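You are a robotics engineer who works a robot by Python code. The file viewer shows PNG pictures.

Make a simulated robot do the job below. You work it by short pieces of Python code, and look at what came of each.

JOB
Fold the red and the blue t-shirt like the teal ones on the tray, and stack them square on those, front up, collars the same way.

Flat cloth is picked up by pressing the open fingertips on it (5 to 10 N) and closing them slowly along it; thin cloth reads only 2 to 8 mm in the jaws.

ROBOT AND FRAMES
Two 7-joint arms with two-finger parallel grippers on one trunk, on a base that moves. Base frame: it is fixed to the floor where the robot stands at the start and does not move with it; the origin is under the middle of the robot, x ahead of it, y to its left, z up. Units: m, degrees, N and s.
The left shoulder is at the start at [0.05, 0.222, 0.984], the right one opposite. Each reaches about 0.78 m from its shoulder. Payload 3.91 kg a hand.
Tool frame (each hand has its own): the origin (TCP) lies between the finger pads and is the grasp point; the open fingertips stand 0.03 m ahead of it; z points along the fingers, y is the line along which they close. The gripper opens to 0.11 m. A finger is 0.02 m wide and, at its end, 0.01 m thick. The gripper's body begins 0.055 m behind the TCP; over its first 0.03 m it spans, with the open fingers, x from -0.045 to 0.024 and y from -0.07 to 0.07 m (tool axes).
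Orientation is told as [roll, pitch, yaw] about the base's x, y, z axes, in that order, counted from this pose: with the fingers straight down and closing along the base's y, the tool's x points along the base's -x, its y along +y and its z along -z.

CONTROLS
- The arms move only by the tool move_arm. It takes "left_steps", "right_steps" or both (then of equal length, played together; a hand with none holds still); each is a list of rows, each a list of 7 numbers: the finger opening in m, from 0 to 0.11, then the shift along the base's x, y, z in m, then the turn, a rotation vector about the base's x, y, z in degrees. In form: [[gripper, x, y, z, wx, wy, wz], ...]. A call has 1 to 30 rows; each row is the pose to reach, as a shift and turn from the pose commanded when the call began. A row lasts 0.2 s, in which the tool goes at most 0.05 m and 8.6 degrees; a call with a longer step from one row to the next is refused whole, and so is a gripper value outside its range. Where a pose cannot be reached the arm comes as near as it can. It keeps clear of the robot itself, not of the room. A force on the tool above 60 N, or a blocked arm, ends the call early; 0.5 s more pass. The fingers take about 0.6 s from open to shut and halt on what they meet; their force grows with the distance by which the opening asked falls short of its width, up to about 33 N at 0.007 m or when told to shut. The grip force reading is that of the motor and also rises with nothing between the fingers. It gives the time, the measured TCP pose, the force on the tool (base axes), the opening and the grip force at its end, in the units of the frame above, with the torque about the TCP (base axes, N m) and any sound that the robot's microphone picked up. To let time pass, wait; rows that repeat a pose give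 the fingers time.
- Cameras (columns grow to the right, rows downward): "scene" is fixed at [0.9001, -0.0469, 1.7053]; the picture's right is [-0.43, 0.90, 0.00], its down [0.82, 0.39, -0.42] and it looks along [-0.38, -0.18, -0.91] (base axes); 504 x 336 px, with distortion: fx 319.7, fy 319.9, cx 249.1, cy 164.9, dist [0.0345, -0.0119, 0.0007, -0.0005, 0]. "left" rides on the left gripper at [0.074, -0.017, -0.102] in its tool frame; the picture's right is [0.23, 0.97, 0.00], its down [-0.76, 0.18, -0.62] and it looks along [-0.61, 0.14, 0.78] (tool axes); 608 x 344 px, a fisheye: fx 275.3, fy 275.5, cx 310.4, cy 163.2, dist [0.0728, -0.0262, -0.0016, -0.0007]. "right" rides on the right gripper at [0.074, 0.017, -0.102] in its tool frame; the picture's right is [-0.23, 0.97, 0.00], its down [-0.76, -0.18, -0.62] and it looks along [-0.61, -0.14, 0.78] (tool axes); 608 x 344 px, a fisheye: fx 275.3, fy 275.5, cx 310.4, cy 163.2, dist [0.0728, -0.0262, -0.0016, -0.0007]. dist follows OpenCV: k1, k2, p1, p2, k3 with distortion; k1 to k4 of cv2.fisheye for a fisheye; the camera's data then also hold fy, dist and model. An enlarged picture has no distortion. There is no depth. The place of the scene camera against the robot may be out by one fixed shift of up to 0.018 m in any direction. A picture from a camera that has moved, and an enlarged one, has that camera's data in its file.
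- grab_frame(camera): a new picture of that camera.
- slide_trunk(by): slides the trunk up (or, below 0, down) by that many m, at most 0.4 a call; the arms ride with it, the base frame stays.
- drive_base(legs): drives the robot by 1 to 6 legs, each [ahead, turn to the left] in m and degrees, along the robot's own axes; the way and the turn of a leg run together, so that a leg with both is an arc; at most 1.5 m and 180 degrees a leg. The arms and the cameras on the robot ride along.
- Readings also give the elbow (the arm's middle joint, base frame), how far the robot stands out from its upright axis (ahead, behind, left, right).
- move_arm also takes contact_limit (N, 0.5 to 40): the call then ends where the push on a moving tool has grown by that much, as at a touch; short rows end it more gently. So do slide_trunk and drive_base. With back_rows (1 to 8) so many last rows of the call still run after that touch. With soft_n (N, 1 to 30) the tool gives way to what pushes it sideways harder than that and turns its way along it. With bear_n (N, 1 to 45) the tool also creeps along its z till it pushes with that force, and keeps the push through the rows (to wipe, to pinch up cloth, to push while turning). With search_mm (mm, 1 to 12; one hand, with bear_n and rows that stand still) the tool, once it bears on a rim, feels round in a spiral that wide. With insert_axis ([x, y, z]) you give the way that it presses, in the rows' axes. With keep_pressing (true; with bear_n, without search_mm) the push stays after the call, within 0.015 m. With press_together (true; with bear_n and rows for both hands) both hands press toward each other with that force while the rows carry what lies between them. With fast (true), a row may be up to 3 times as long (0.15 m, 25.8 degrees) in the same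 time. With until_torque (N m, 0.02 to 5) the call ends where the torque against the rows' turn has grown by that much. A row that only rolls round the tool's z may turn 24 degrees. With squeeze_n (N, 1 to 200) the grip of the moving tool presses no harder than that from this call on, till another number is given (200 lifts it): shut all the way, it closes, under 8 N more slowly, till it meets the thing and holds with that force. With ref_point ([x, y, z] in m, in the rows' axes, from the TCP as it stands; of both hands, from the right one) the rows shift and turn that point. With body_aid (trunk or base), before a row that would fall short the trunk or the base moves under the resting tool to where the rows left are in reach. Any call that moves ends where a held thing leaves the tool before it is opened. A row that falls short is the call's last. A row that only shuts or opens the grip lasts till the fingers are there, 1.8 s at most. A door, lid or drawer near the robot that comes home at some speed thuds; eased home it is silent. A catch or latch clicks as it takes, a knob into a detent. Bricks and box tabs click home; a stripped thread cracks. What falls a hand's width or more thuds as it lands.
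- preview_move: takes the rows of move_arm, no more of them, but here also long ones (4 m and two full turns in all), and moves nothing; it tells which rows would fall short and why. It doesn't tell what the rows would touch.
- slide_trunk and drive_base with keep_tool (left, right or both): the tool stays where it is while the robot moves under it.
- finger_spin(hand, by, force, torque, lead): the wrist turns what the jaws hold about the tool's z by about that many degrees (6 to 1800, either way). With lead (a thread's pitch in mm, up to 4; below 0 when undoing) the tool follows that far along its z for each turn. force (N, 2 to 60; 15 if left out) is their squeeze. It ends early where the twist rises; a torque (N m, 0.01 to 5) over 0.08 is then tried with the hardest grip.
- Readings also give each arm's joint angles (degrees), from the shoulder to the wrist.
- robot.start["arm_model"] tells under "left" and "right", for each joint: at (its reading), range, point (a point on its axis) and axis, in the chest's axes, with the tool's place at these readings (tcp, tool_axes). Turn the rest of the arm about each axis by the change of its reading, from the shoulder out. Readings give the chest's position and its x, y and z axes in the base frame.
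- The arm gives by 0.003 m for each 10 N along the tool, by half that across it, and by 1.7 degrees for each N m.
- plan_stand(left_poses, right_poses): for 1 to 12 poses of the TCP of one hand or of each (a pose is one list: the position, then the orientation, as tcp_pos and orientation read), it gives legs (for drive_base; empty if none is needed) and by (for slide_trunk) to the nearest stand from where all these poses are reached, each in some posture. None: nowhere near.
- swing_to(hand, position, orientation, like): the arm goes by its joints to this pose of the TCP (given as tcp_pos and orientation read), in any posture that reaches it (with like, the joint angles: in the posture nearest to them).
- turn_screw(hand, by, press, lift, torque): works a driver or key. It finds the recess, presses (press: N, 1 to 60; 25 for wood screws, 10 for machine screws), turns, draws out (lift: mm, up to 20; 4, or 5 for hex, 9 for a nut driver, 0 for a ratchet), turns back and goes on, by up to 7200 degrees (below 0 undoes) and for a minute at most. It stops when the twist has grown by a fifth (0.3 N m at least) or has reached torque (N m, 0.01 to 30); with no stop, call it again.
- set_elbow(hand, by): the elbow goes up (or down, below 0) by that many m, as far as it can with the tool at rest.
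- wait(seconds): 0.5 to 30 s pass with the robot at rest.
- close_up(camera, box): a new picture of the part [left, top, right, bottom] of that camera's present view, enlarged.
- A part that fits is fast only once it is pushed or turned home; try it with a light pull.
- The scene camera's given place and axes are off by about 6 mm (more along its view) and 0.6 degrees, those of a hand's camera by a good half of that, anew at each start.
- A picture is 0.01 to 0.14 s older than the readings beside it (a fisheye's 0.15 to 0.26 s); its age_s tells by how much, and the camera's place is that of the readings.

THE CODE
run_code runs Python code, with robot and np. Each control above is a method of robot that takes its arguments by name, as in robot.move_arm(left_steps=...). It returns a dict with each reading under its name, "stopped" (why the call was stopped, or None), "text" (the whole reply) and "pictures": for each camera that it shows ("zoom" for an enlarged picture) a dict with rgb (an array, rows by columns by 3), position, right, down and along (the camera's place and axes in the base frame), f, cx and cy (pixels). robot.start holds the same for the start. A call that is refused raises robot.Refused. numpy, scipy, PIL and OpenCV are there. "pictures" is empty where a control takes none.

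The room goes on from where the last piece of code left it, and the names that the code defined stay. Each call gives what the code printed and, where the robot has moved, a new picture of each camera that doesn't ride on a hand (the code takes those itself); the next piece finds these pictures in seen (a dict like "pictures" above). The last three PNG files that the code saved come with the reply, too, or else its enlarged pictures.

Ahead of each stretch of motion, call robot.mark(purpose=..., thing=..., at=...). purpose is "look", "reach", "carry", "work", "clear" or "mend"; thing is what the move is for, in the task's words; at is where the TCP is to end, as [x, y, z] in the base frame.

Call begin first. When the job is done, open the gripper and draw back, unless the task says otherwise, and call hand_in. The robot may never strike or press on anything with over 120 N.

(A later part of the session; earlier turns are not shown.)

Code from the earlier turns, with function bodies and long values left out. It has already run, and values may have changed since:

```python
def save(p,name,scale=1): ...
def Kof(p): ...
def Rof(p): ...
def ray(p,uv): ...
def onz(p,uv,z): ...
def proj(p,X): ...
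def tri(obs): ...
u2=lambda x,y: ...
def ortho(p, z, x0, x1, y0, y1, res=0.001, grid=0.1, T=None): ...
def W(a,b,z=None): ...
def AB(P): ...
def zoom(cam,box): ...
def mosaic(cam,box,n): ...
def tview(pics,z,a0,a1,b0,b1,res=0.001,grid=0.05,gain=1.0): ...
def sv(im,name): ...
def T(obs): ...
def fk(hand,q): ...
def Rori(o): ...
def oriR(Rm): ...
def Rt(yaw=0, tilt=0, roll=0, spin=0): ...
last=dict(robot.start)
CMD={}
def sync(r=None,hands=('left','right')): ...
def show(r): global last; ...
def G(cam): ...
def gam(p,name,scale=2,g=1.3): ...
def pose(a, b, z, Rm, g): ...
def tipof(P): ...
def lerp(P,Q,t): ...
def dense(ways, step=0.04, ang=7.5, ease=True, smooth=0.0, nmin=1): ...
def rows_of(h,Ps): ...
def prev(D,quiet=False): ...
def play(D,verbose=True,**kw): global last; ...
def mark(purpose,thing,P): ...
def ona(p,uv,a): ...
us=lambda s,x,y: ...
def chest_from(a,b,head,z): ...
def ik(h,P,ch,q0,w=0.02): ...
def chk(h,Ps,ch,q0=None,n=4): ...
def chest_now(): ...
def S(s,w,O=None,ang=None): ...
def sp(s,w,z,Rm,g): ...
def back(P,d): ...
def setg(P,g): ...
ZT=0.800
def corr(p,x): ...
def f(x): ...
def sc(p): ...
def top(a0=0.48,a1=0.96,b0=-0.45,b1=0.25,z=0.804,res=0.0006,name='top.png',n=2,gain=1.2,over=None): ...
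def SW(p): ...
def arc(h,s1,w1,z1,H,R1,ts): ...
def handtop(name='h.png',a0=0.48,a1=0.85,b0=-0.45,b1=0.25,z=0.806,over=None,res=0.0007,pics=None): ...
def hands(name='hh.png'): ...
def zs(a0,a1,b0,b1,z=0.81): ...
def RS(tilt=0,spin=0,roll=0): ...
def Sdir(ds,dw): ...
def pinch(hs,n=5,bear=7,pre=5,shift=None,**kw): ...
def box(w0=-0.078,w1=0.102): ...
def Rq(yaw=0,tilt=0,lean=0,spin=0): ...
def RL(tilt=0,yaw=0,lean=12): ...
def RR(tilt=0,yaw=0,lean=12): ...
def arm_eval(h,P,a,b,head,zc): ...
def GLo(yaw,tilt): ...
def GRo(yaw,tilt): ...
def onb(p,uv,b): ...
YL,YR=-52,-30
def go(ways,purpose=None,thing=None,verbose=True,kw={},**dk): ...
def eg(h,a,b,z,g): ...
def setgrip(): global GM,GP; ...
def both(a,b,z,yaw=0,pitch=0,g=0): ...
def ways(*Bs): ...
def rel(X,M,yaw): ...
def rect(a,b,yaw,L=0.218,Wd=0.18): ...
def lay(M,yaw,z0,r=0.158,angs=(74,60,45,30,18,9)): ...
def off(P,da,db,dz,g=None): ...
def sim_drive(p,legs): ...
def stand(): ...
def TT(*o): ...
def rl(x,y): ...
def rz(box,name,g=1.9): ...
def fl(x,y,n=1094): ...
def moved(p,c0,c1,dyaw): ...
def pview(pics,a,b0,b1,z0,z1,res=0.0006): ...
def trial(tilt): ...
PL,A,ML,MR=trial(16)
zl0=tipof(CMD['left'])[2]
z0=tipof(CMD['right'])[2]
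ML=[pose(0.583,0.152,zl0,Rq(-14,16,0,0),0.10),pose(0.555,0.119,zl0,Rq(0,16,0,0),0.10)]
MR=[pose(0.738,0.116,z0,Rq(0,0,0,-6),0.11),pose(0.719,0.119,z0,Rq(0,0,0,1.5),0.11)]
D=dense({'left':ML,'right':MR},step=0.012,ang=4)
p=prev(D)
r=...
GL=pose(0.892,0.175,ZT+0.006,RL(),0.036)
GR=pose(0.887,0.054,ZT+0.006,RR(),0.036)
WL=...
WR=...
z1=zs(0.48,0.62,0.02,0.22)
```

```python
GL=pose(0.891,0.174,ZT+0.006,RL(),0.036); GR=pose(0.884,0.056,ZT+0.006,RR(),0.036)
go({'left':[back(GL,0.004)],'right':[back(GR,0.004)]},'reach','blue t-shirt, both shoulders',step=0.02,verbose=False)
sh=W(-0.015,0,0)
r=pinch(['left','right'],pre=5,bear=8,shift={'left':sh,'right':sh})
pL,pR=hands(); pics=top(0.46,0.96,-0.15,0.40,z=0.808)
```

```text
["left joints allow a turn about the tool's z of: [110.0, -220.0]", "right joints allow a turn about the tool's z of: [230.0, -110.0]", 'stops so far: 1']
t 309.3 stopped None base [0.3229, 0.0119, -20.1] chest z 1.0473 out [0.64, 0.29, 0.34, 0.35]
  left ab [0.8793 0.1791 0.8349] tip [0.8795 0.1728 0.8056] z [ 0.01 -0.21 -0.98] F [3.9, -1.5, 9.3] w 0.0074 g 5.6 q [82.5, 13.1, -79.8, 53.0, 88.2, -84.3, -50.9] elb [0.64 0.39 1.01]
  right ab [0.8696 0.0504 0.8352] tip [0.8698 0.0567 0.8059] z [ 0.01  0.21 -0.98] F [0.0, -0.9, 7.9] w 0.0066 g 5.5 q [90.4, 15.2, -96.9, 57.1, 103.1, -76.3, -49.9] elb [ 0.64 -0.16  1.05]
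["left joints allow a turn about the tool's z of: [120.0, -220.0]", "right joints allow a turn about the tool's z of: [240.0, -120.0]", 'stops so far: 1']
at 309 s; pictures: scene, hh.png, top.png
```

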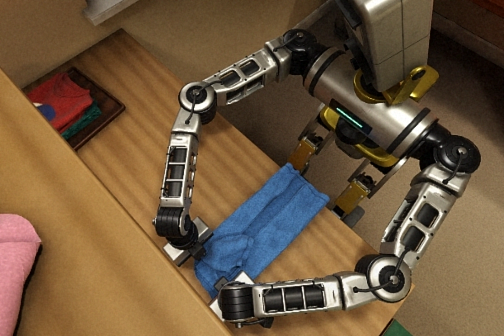

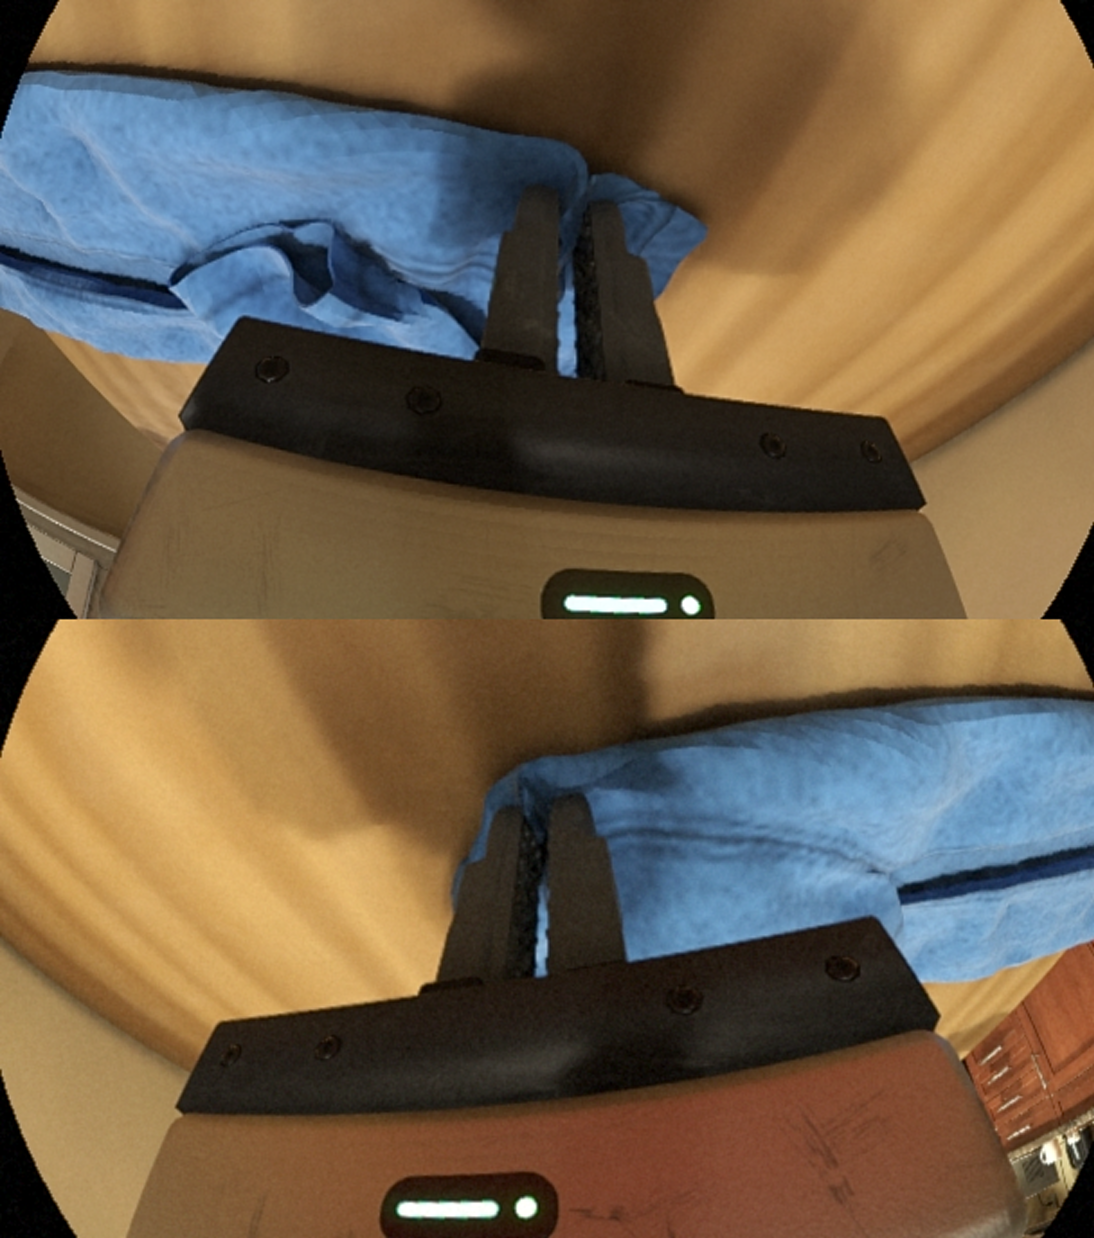

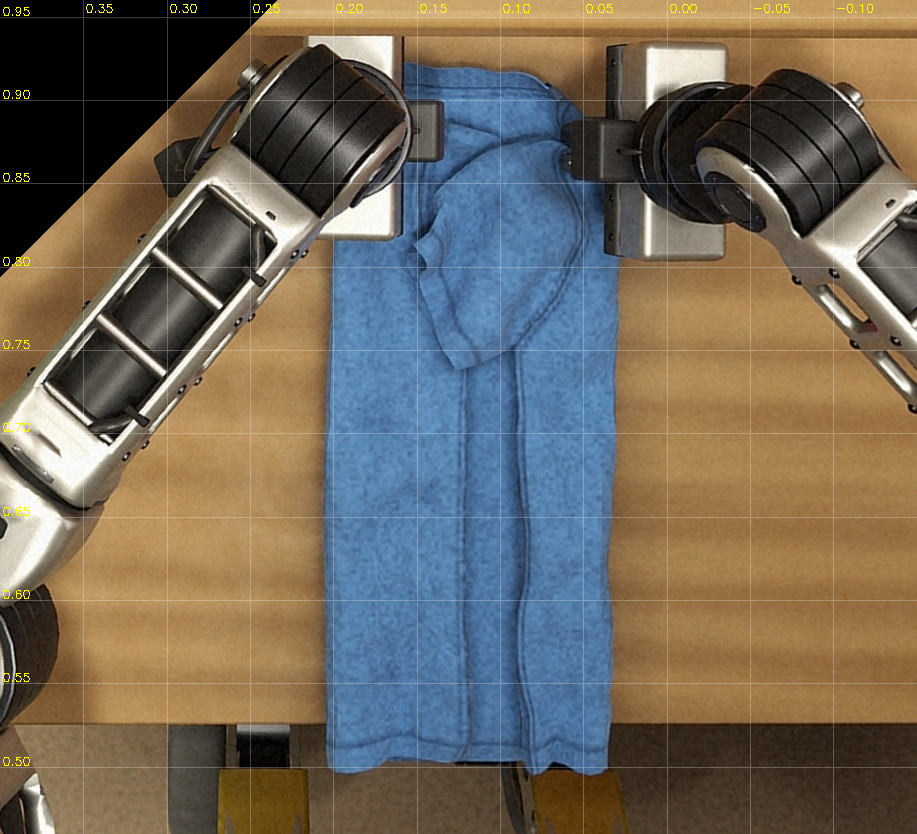

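```python
def HF(a,z,t,db=0.0,g=0):
    return {'left':pose(a,0.173+db,ZT+z,RL(t),g),'right':pose(0.717+(a-0.717)*0.945,0.0565+db,ZT+0.006+(z-0.006)*0.965,RR(t),g)}
go(ways(HF(0.85,0.06,8),HF(0.79,0.12,20,0.001),HF(0.73,0.147,31,0.002),HF(0.695,0.138,38,0.002)),'work','blue t-shirt, fold collar half onto hem half',step=0.035,smooth=0.7,verbose=False)
r=robot.drive_base(legs=[[-0.30,0]],keep_tool='both'); show(r); sync(r); print(stand())
gam(zs(0.48,0.85,-0.03,0.27,0.86),'z2.png',2,1.3)
if min(r['left_width'],r['right_width'])>0.003 and not r['stopped']:
    go(ways(HF(0.655,0.118,44,0.003),HF(0.61,0.085,52,0.004),HF(0.565,0.05,60,0.004)),'work','blue t-shirt, fold collar half onto hem half',step=0.03,smooth=0.7)
    pL,pR=hands(); pics=top(0.42,0.82,-0.08,0.32,z=0.815,res=0.0005,over=[[(0.499,0.034),(0.72,0.034),(0.72,0.204),(0.499,0.204),(0.499,0.034)]])
```

```text
["left joints allow a turn about the tool's z of: [190.0, -180.0]", "right joints allow a turn about the tool's z of: [180.0, -210.0]", 'stops so far: 1']
t 318.2 stopped None base [0.036, 0.1127, -20.2] chest z 1.0467 out [0.71, 0.29, 0.35, 0.35]
  left ab [0.6741 0.1831 0.9585] tip [0.6919 0.1769 0.9351] z [ 0.59 -0.21 -0.78] F [0.6, -1.4, -0.1] w 0.0031 g 32.9 q [91.0, 15.6, -78.6, 59.1, 68.4, -65.0, -48.7] elb [0.34 0.4  1.06]
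  right ab [0.6759 0.0534 0.9542] tip [0.6939 0.0596 0.931 ] z [ 0.6   0.21 -0.77] F [-1.8, -0.7, 0.1] w 0.0035 g 33.5 q [99.5, 15.6, -97.0, 58.6, 82.4, -55.5, -46.4] elb [ 0.34 -0.16  1.09]
(np.float64(-0.003808771296069824), np.float64(0.1182488192804234), np.float64(-0.6400000000000006))
t 320.6 stopped None base [0.036, 0.1127, -20.2] chest z 1.0469 out [0.58, 0.29, 0.44, 0.43]
  left ab [0.5397 0.1835 0.8642] tip [0.5651 0.1771 0.8495] z [ 0.85 -0.21 -0.49] F [0.2, -1.4, -1.3] w 0.0031 g 33.1 q [72.8, 35.8, -87.6, 111.9, 15.9, -64.9, -5.7] elb [0.29 0.5  0.97]
  right ab [0.5478 0.0545 0.8632] tip [0.5732 0.0607 0.8486] z [ 0.85  0.21 -0.49] F [-0.5, -0.5, -1.4] w 0.0031 g 32.9 q [89.0, 33.1, -106.7, 109.7, 18.1, -59.8, 9.1] elb [ 0.31 -0.25  1.04]
["left joints allow a turn about the tool's z of: [220.0, -230.0]", "right joints allow a turn about the tool's z of: [250.0, -220.0]", 'stops so far: 1']
at 321 s; pictures: scene, z2.png, hh.png, top.png
```

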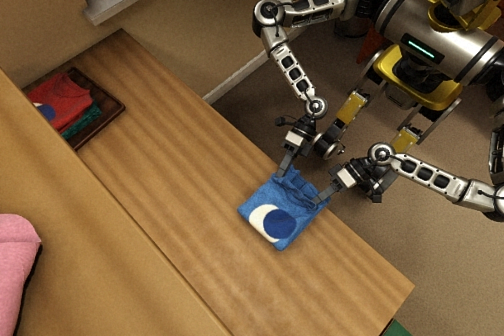

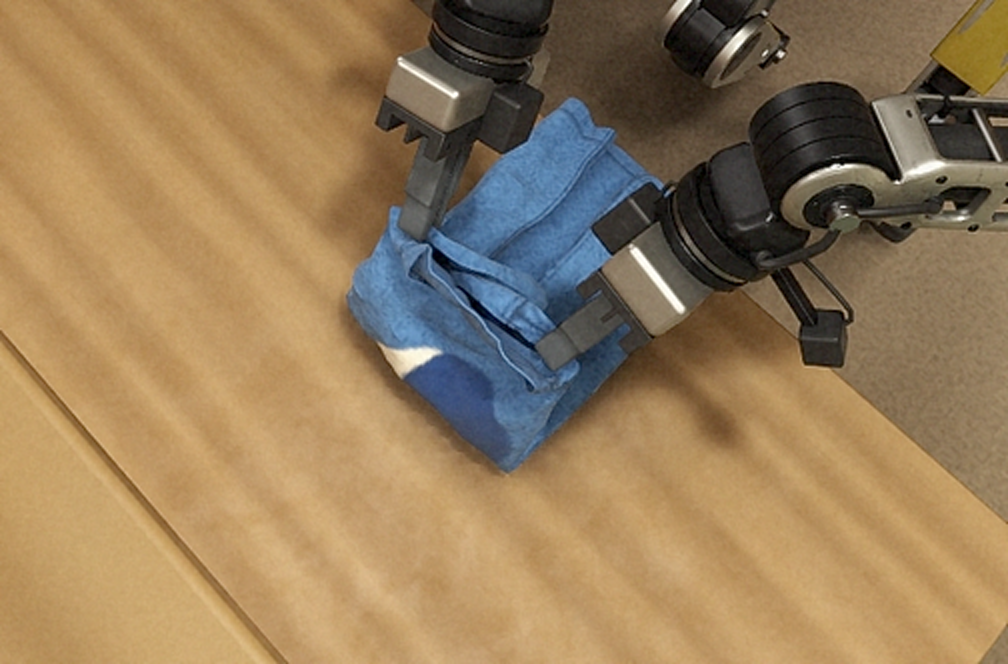

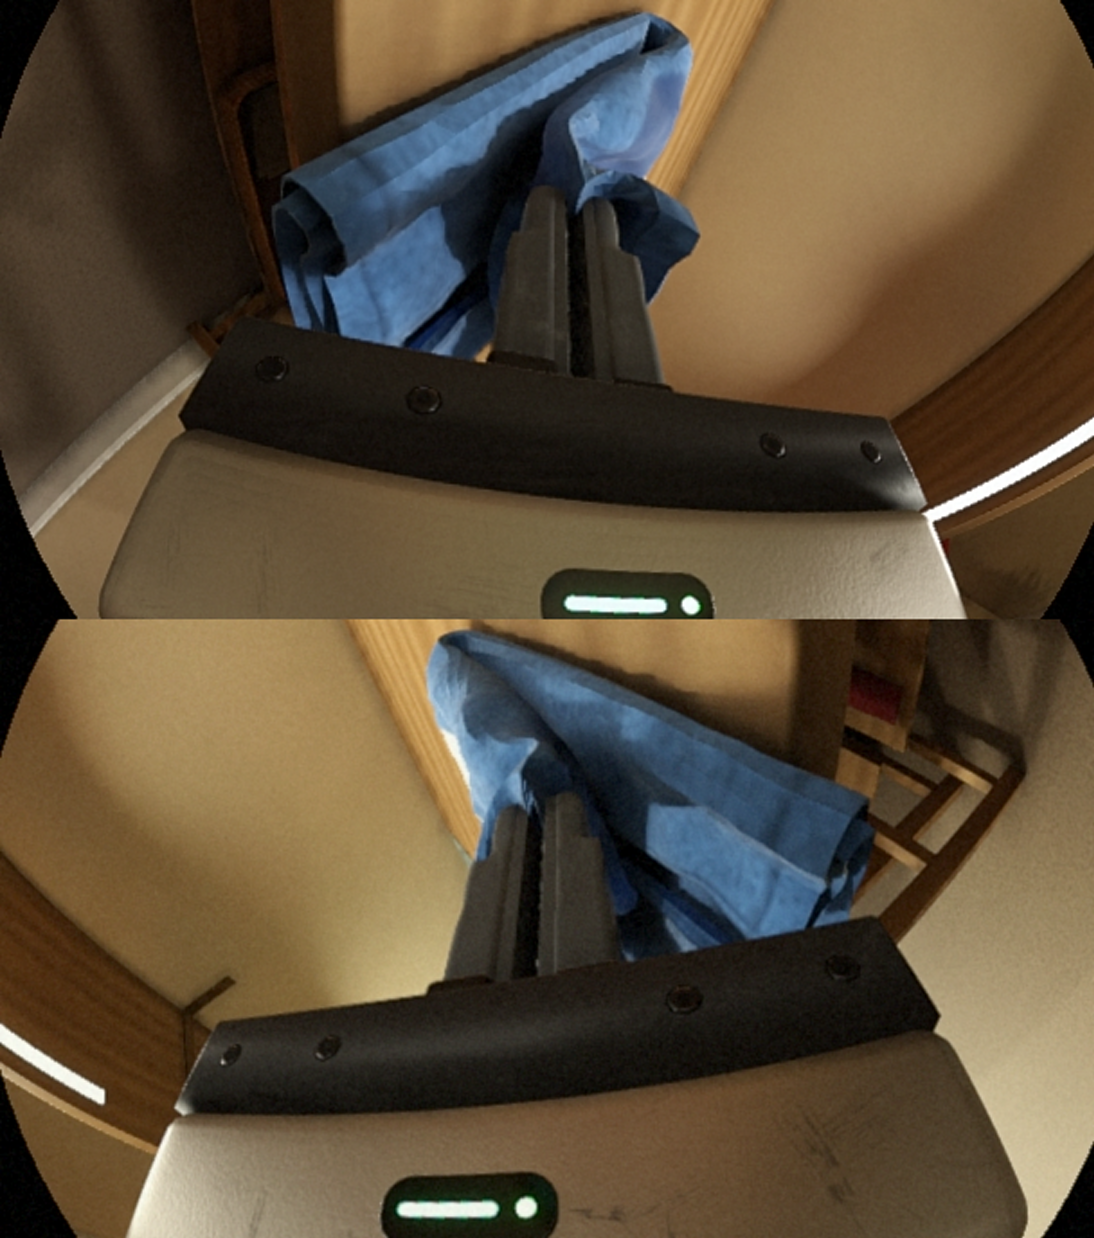

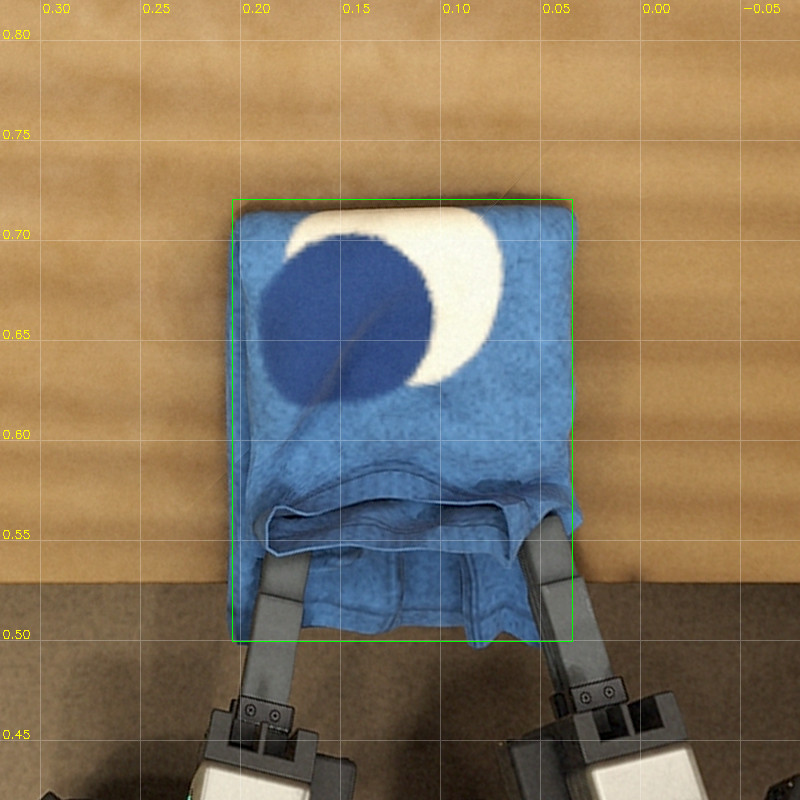

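```python
E=HF(0.549,0.035,64,0.005)
D=dense({h:[E[h]] for h in E},step=0.015,ease=False)
for h in E: D[h]+=[setg(E[h],0.016)]
mark('work','blue t-shirt, fold collar half onto hem half',E['right']); r=play(D,verbose=False)
F={'left':[pose(0.505,0.184,ZT+0.035,RL(64),0.016),pose(0.462,0.195,ZT+0.036,RL(64,-8,8),0.022)],'right':[pose(0.512,0.056,ZT+0.034,RR(64),0.016),pose(0.465,0.052,ZT+0.036,RR(64,-4,6),0.022)]}
go(F,'clear','blue t-shirt, collar end',step=0.025)
pL,pR=hands(); pics=top(0.42,0.82,-0.08,0.32,z=0.82,res=0.0005,over=[[(0.499,0.034),(0.72,0.034),(0.72,0.204),(0.499,0.204),(0.499,0.034)]]); zz=zs(0.46,0.75,0.0,0.24,0.82); gam(zz,'z2.png',2.2,1.3)
```

```text
["left joints allow a turn about the tool's z of: [220.0, -220.0]", "right joints allow a turn about the tool's z of: [250.0, -220.0]", 'stops so far: 1']
t 327.8 stopped None base [0.036, 0.1127, -20.2] chest z 1.047 out [0.48, 0.29, 0.48, 0.42]
  left ab [0.4359 0.203  0.8486] tip [0.4617 0.1953 0.8355] z [ 0.86 -0.26 -0.44] F [-0.9, -1.1, -1.5] w 0.0222 g 0.1 q [65.9, 45.7, -93.3, 133.9, -0.2, -73.3, -1.2] elb [0.25 0.54 0.96]
  right ab [0.4379 0.0512 0.8486] tip [0.4649 0.0525 0.8355] z [ 0.9   0.04 -0.44] F [0.7, -1.7, 0.0] w 0.0203 g 0.1 q [80.9, 29.6, -108.2, 129.2, 6.6, -93.7, 18.4] elb [ 0.31 -0.23  1.  ]
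["left joints allow a turn about the tool's z of: [220.0, -250.0]", "right joints allow a turn about the tool's z of: [230.0, -240.0]", 'stops so far: 1']
at 328 s; pictures: scene, hh.png, top.png, z2.png
```

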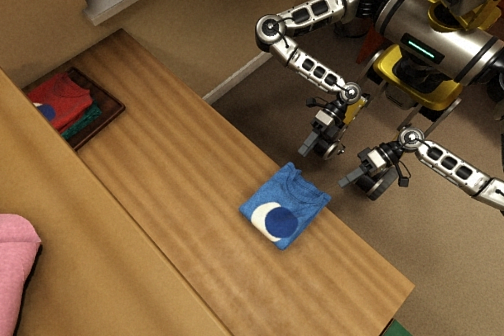

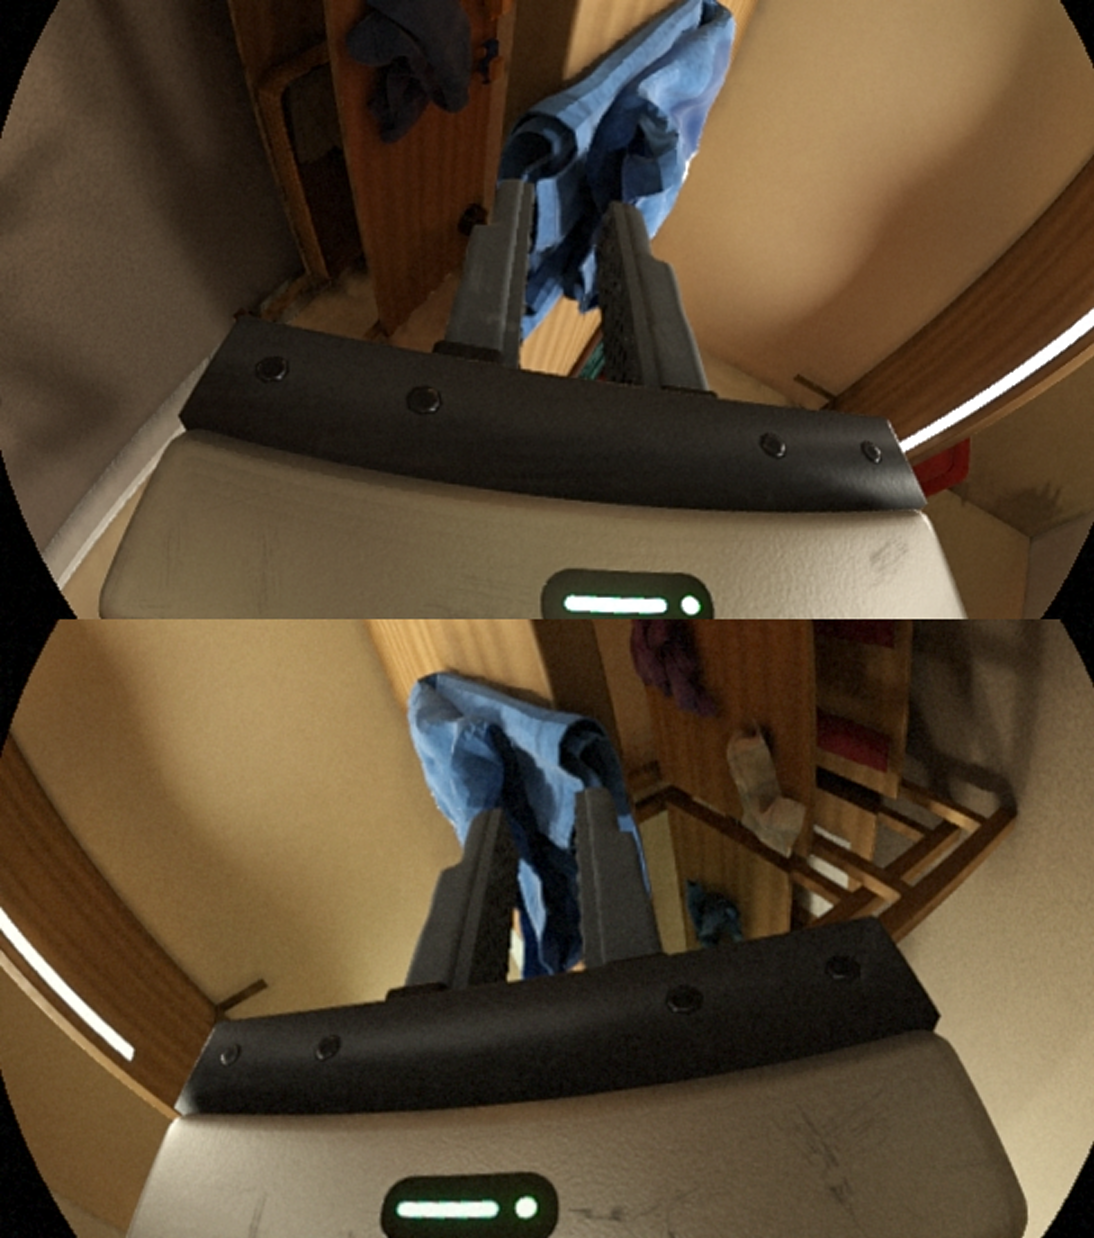

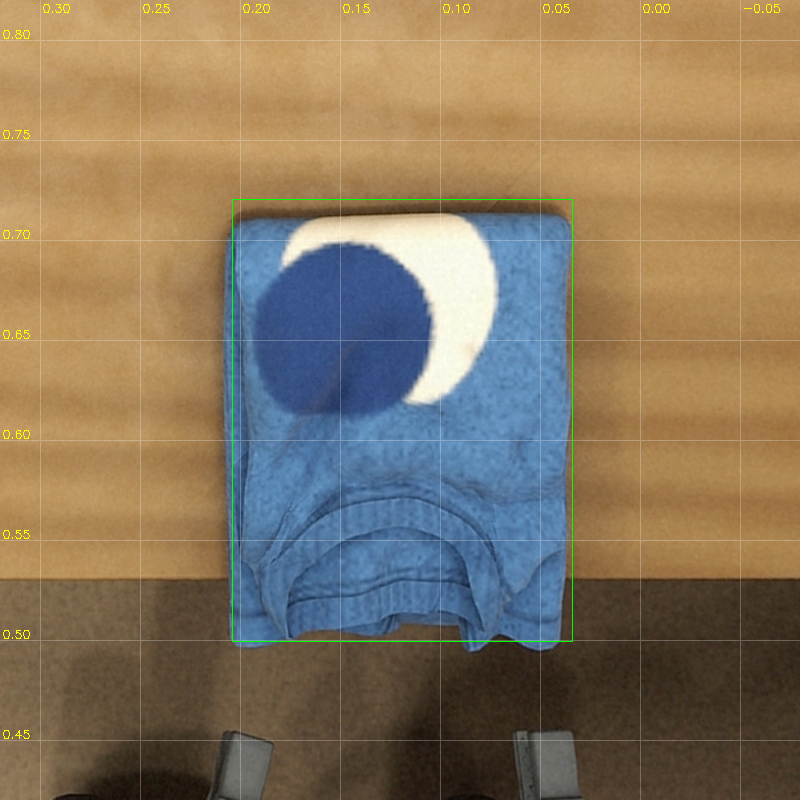

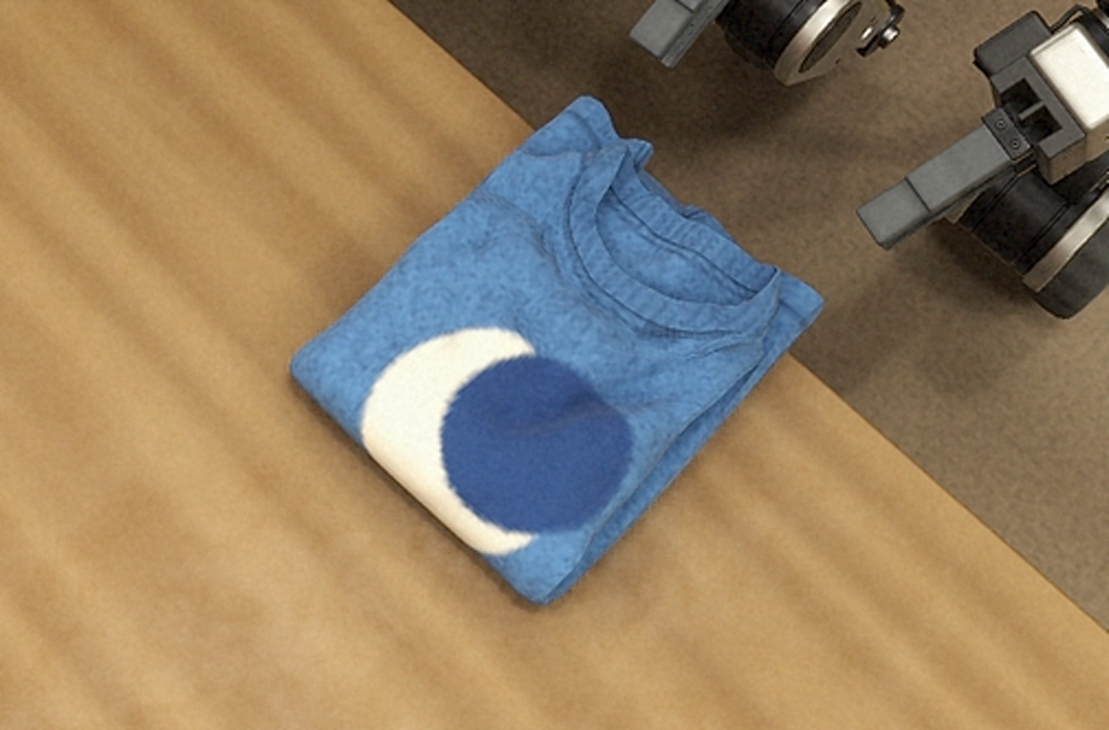

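```python
db=0.166
P1=pose(0.50,0.075,ZT+0.066,GRo(-14,56),0.016); P2=pose(0.592,0.114,ZT+0.068,GRo(YR,45),0.016); P3=pose(0.60,0.114,ZT+0.046,GRo(YR,45),0.016)
L1=pose(0.462,0.235,ZT+0.022,GLo(-28,66),0.045); L2=pose(0.465,0.268,ZT+0.005,GLo(YL,68),0.075)
r=go({'right':[P1,P2,P3],'left':[L1,L2,L2]},'reach','blue t-shirt, folded',smooth=0.6,verbose=False)
D=dense({'right':[pose(0.60,0.114,ZT+0.019,GRo(YR,45),0.016)]},step=0.006,ease=False)
r=play(D,contact_limit=5)
gam(zs(0.44,0.75,0.0,0.28,0.83),'z2.png',2.2,1.3)
```

```text
["left joints allow a turn about the tool's z of: [230.0, -270.0]", "right joints allow a turn about the tool's z of: [200.0, -190.0]", 'stops so far: 1']
t 332.4 stopped stopped in row 5 (right hand): the force on the tool changed by as much as was asked; the commanded pose now lies on the row's line, as far along as the tool got base [0.036, 0.1127, -20.2] chest z 1.0465 out [0.62, 0.29, 0.56, 0.29]
  left ab [0.4476 0.2899 0.8164] tip [0.4648 0.268  0.8052] z [ 0.57 -0.73 -0.37] F [0.2, 0.3, -1.5] w 0.0741 g 0.2 q [69.0, 71.7, -99.0, 116.6, -9.0, 2.2, -12.0] elb [0.15 0.62 1.  ]
  right ab [0.5815 0.1245 0.844 ] tip [0.5999 0.1138 0.8228] z [ 0.61 -0.36 -0.71] F [2.2, 2.5, 3.5] w 0.016 g 0.0 q [80.5, -3.2, -89.7, 64.8, 36.5, -93.6, 8.2] elb [ 0.34 -0.07  1.  ]
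["right joints allow a turn about the tool's z of: [200.0, -190.0]", 'stops so far: 1', "stopped in row 5 (right hand): the force on the tool changed by as much as was asked; the commanded pose now lies on the row's line, as far along as the tool got"]
at 332 s; pictures: scene, z2.png
```

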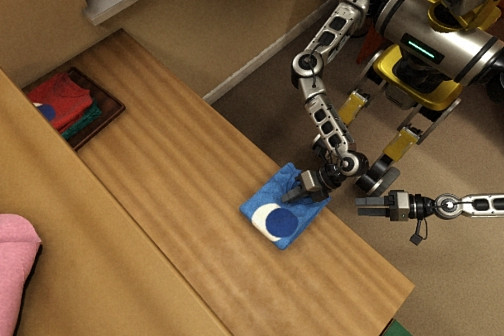

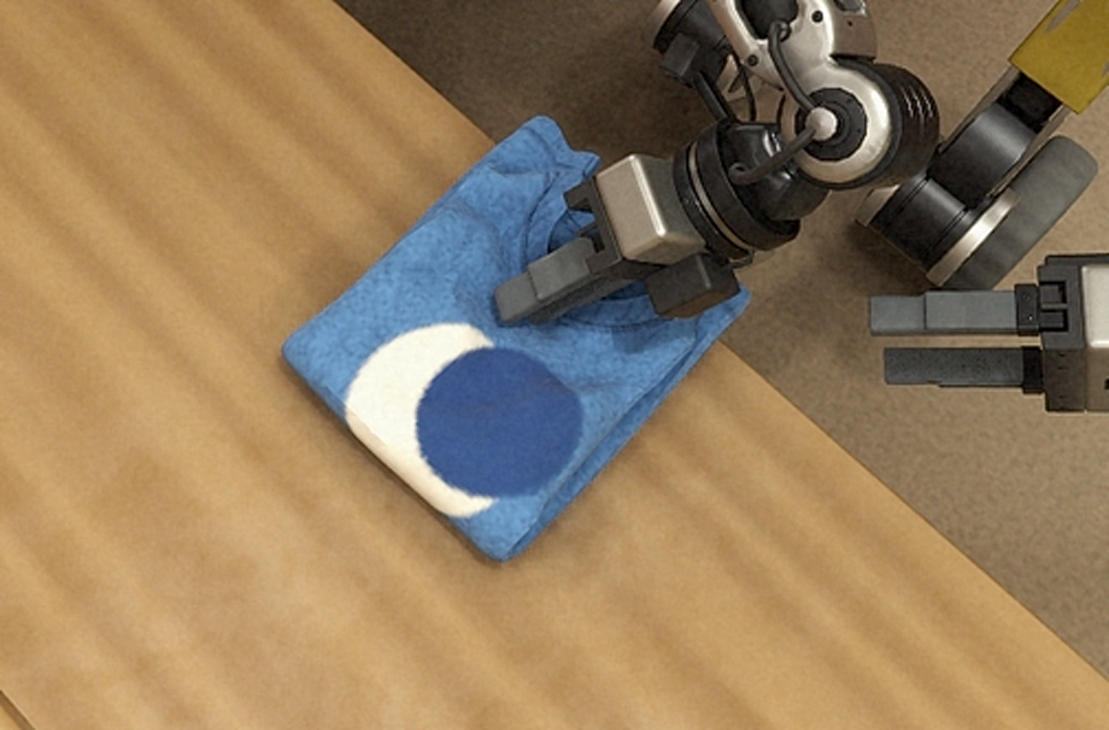

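```python
CMD['right']=setg(CMD['right'],0.016)
r=go({'right':[pose(0.5999,0.1138,0.8222,GRo(YR,45),0.016),pose(0.562,0.1138,0.8222,GRo(YR,45),0.016)]},'carry','blue t-shirt, slide to the table edge',step=0.012)
pL,pR=hands(); pics=top(0.42,0.80,-0.08,0.32,z=0.82,res=0.0005)
```

```text
t 333.8 stopped None base [0.036, 0.1127, -20.2] chest z 1.0465 out [0.58, 0.29, 0.56, 0.29]
  left ab [0.4476 0.29   0.8164] tip [0.4648 0.2681 0.8052] z [ 0.57 -0.73 -0.37] F [0.1, 0.3, -1.5] w 0.0741 g 0.0 q [69.0, 71.7, -99.0, 116.6, -9.0, 2.2, -12.0] elb [0.15 0.62 1.  ]
  right ab [0.5448 0.1248 0.8436] tip [0.5632 0.1142 0.8225] z [ 0.61 -0.35 -0.7 ] F [2.7, 1.1, 2.2] w 0.016 g 0.0 q [79.4, -0.3, -89.6, 76.0, 35.8, -99.9, 13.4] elb [ 0.34 -0.08  0.99]
["right joints allow a turn about the tool's z of: [200.0, -200.0]", 'stops so far: 1']
at 335 s; pictures: scene, hh.png, top.png
```

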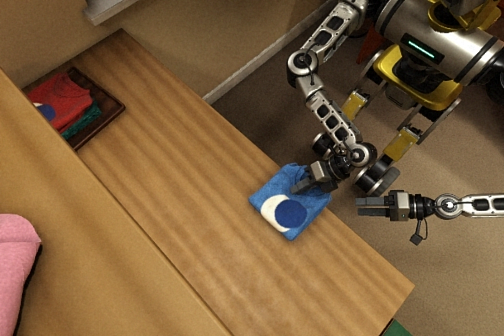

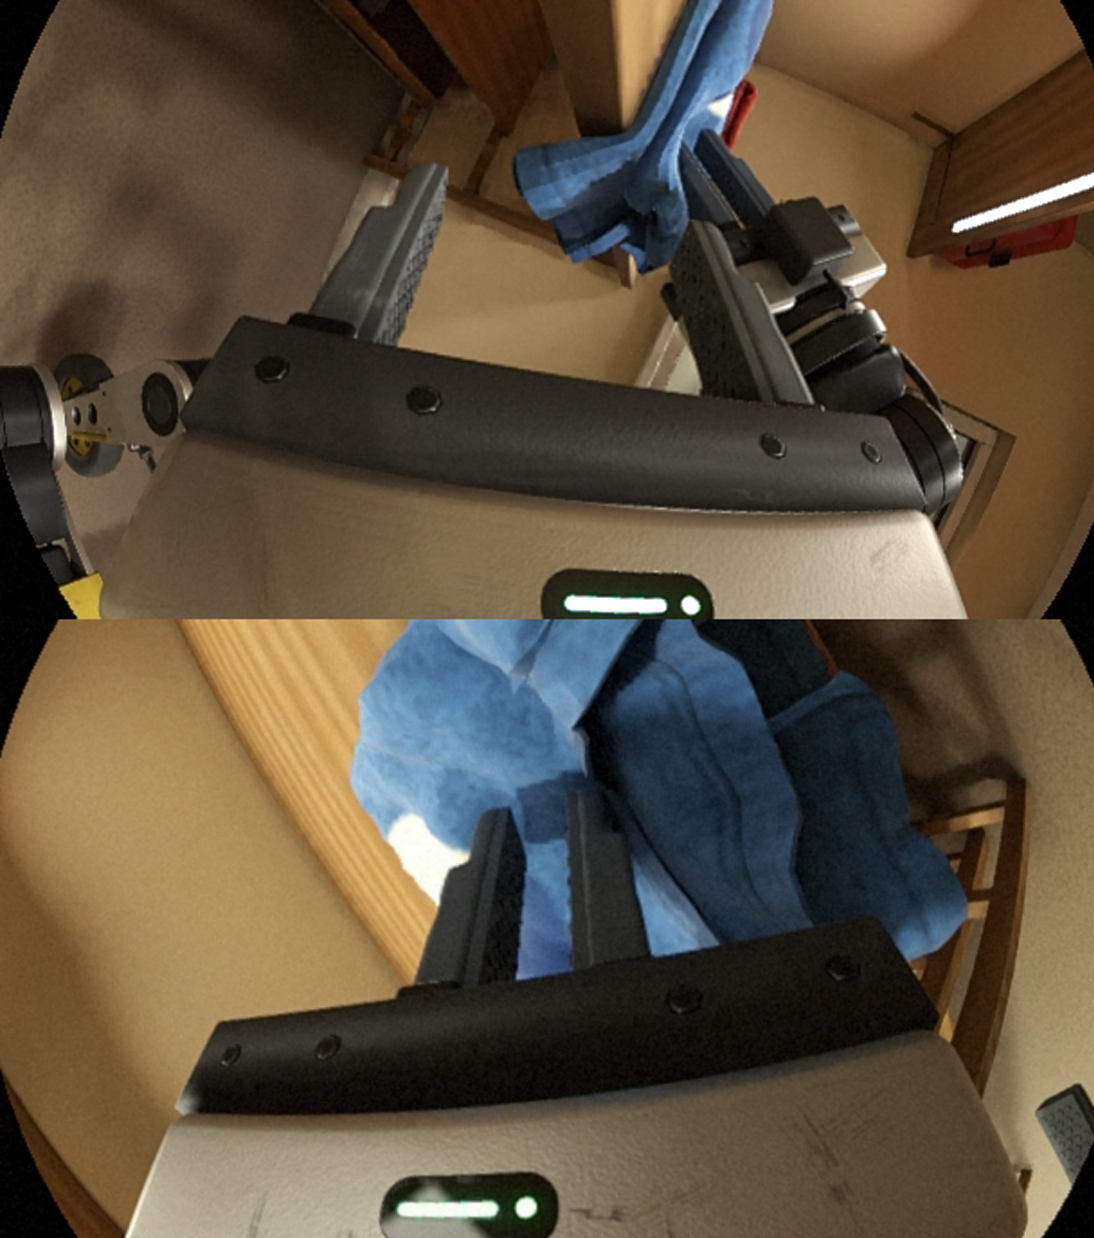

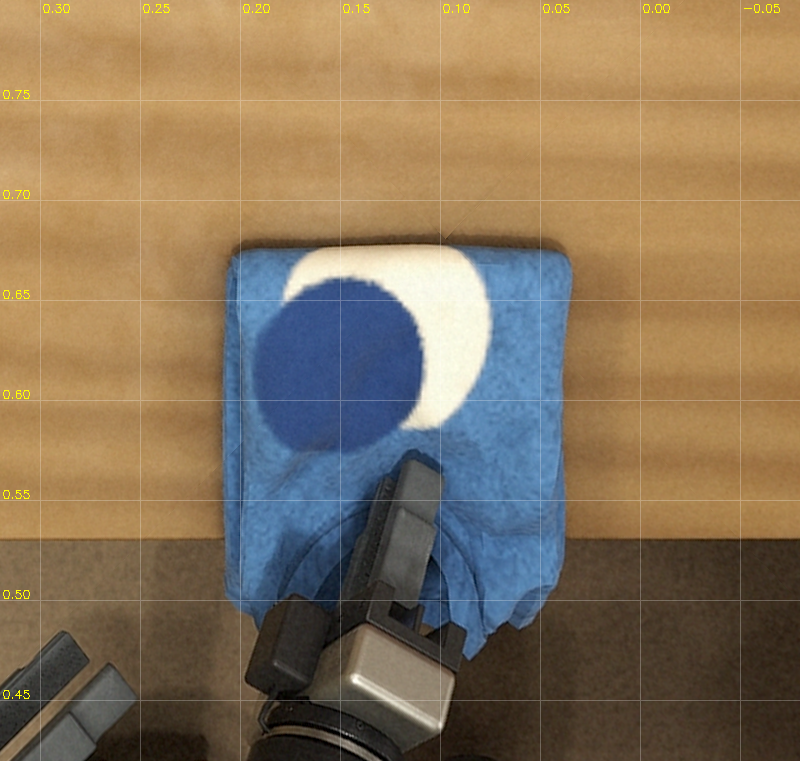

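```python
zl=zoom('left',[270,40,400,170]); gam(zl,'z1.png',1.8,1.6)
for n,u,b in [('hem corner',(516,155),0.205),('hem corner2',(520,195),0.19),('hem far',(575,262),0.05),('collar R',(640,272),0.075),('edge top',(620,128),0.21),('edge bot',(577,135),0.21)]:
    print(n,onb(pL,us(1.8,*u),b))
print(ona(pL,us(1.8,615,60),0.528),ona(pL,us(1.8,560,70),0.528))
```

```text
hem corner [0.493 0.205 0.761]
hem corner2 [0.479 0.19  0.765]
hem far [0.47 0.05 0.78]
collar R [0.479 0.075 0.828]
edge top [0.52  0.21  0.801]
edge bot [0.51  0.21  0.784]
[0.528 0.253 0.797] [0.528 0.23  0.771]
at 335 s; pictures: z1.png
```

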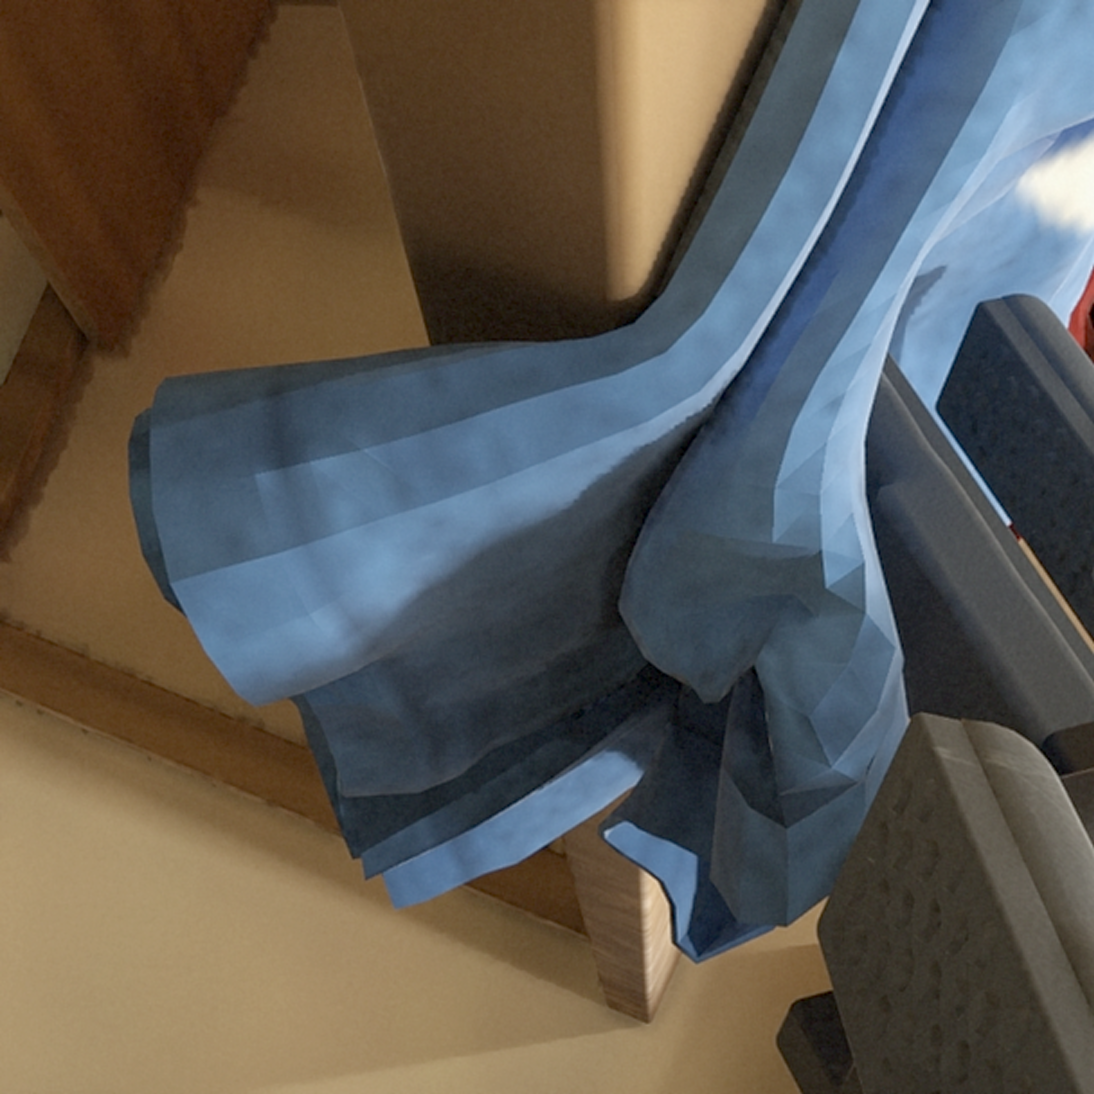

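```python
zg=0.789
WR=[pose(0.56,0.114,0.852,GRo(YR,48),0.02),pose(0.475,0.095,0.866,GRo(YR,58),0.04),pose(0.452,0.095,0.83,GRo(YR,66),0.09),pose(0.465,0.095,zg,GRo(YR,68),0.11),pose(0.541,0.061,zg,GRo(YR,68),0.11)]
L3=pose(0.474,0.256,zg,GLo(YL,68),0.11)
WL=[CMD['left'],CMD['left'],lerp(CMD['left'],L3,0.5),L3,pose(0.535,0.171,zg,GLo(YL,68),0.11)]
r=go({'right':WR,'left':WL},'reach','blue t-shirt, folded, both shoulders',step=0.028,smooth=0.4)
pL,pR=hands(); gam(zs(0.42,0.7,-0.02,0.28,0.81),'z2.png',2.2,1.3)
```

```text
t 338.1 stopped None base [0.036, 0.1127, -20.2] chest z 1.0474 out [0.57, 0.29, 0.5, 0.29]
  left ab [0.5181 0.1934 0.8006] tip [0.5353 0.1715 0.7894] z [ 0.57 -0.73 -0.37] F [-1.3, -0.2, -1.7] w 0.11 g 0.0 q [72.4, 48.1, -101.1, 101.7, -5.1, -6.0, -10.2] elb [0.25 0.55 0.98]
  right ab [0.517  0.0749 0.7988] tip [0.5411 0.0611 0.7875] z [ 0.8  -0.46 -0.38] F [0.3, 3.1, 0.2] w 0.1096 g 0.0 q [90.9, -3.4, -126.3, 88.0, 38.3, -98.6, 44.9] elb [ 0.34 -0.07  1.04]
["left joints allow a turn about the tool's z of: [250.0, -310.0]", "right joints allow a turn about the tool's z of: [190.0, -230.0]", 'stops so far: 1']
at 338 s; pictures: scene, hh.png, z2.png
```

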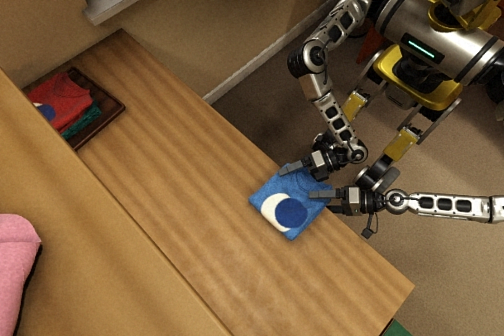

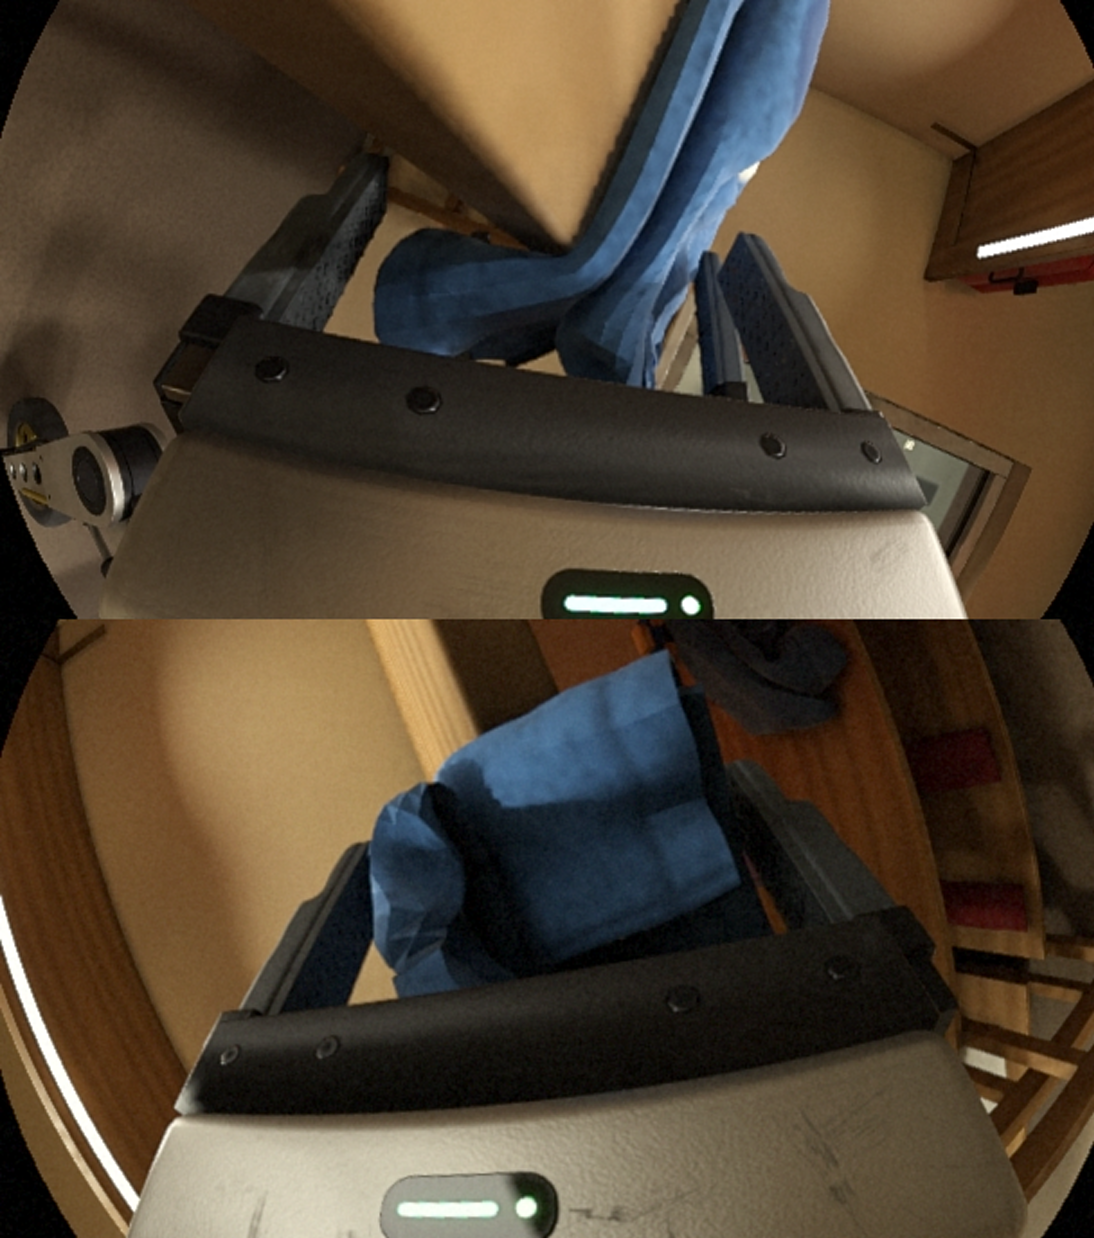

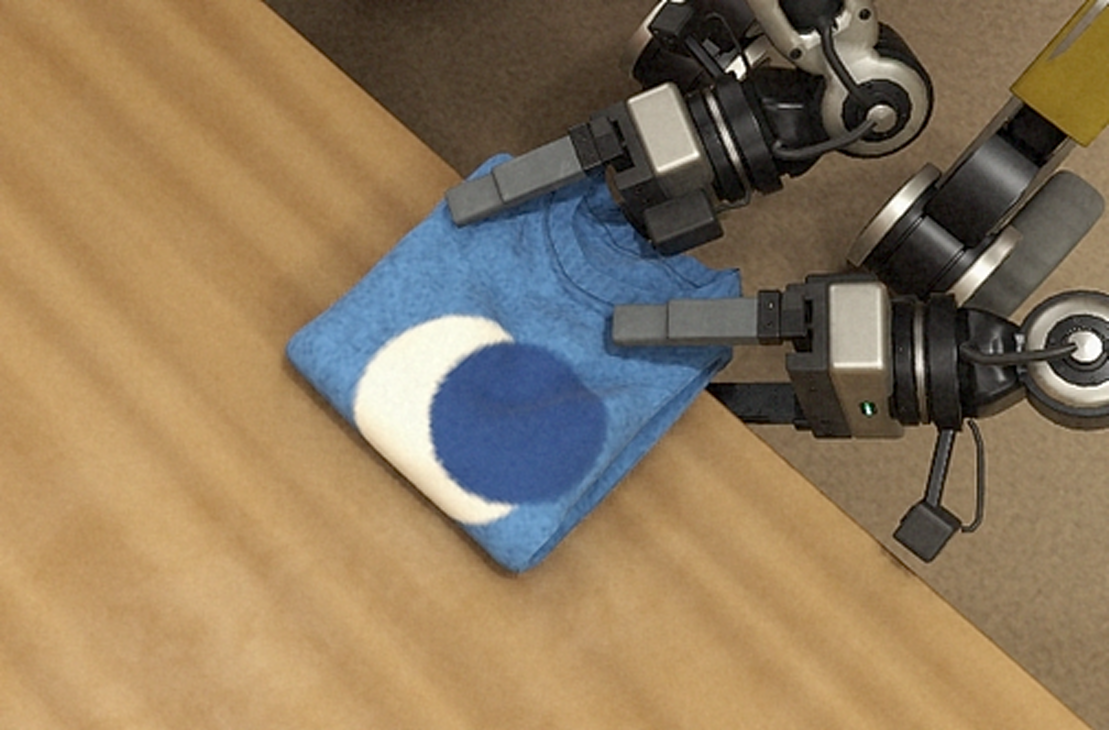

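```python
SL=[(0.527,0.799,0.085,0.172),(0.520,0.808,0.062,0.174),(0.516,0.814,0.04,0.176)]
SR=[(0.532,0.799,0.085,0.063),(0.525,0.808,0.062,0.065),(0.520,0.814,0.04,0.066)]
WL=[eg('left',a,b,z,g) for a,z,g,b in SL]; WR=[eg('right',a,b,z,g) for a,z,g,b in SR]
r=go({'left':WL,'right':WR},'reach','blue t-shirt, folded, both shoulders',step=0.0045,ease=False,kw={})
pL,pR=hands(); gam(zs(0.42,0.7,-0.02,0.28,0.81),'z2.png',2.2,1.3)
```

```text
t 340.1 stopped None base [0.036, 0.1127, -20.2] chest z 1.0471 out [0.54, 0.29, 0.51, 0.29]
  left ab [0.4989 0.1978 0.8255] tip [0.5161 0.176  0.8143] z [ 0.57 -0.73 -0.37] F [-1.8, -0.8, -1.4] w 0.0398 g 0.1 q [78.3, 51.7, -105.1, 109.1, -3.0, -9.0, -9.4] elb [0.24 0.56 1.  ]
  right ab [0.4962 0.0798 0.824 ] tip [0.5203 0.0659 0.8128] z [ 0.8  -0.46 -0.37] F [0.7, -0.2, -0.9] w 0.0378 g 0.2 q [94.4, -3.3, -124.3, 94.0, 41.4, -102.9, 46.1] elb [ 0.34 -0.07  1.06]
["left joints allow a turn about the tool's z of: [240.0, -300.0]", "right joints allow a turn about the tool's z of: [190.0, -230.0]", 'stops so far: 1']
at 340 s; pictures: scene, hh.png, z2.png
```

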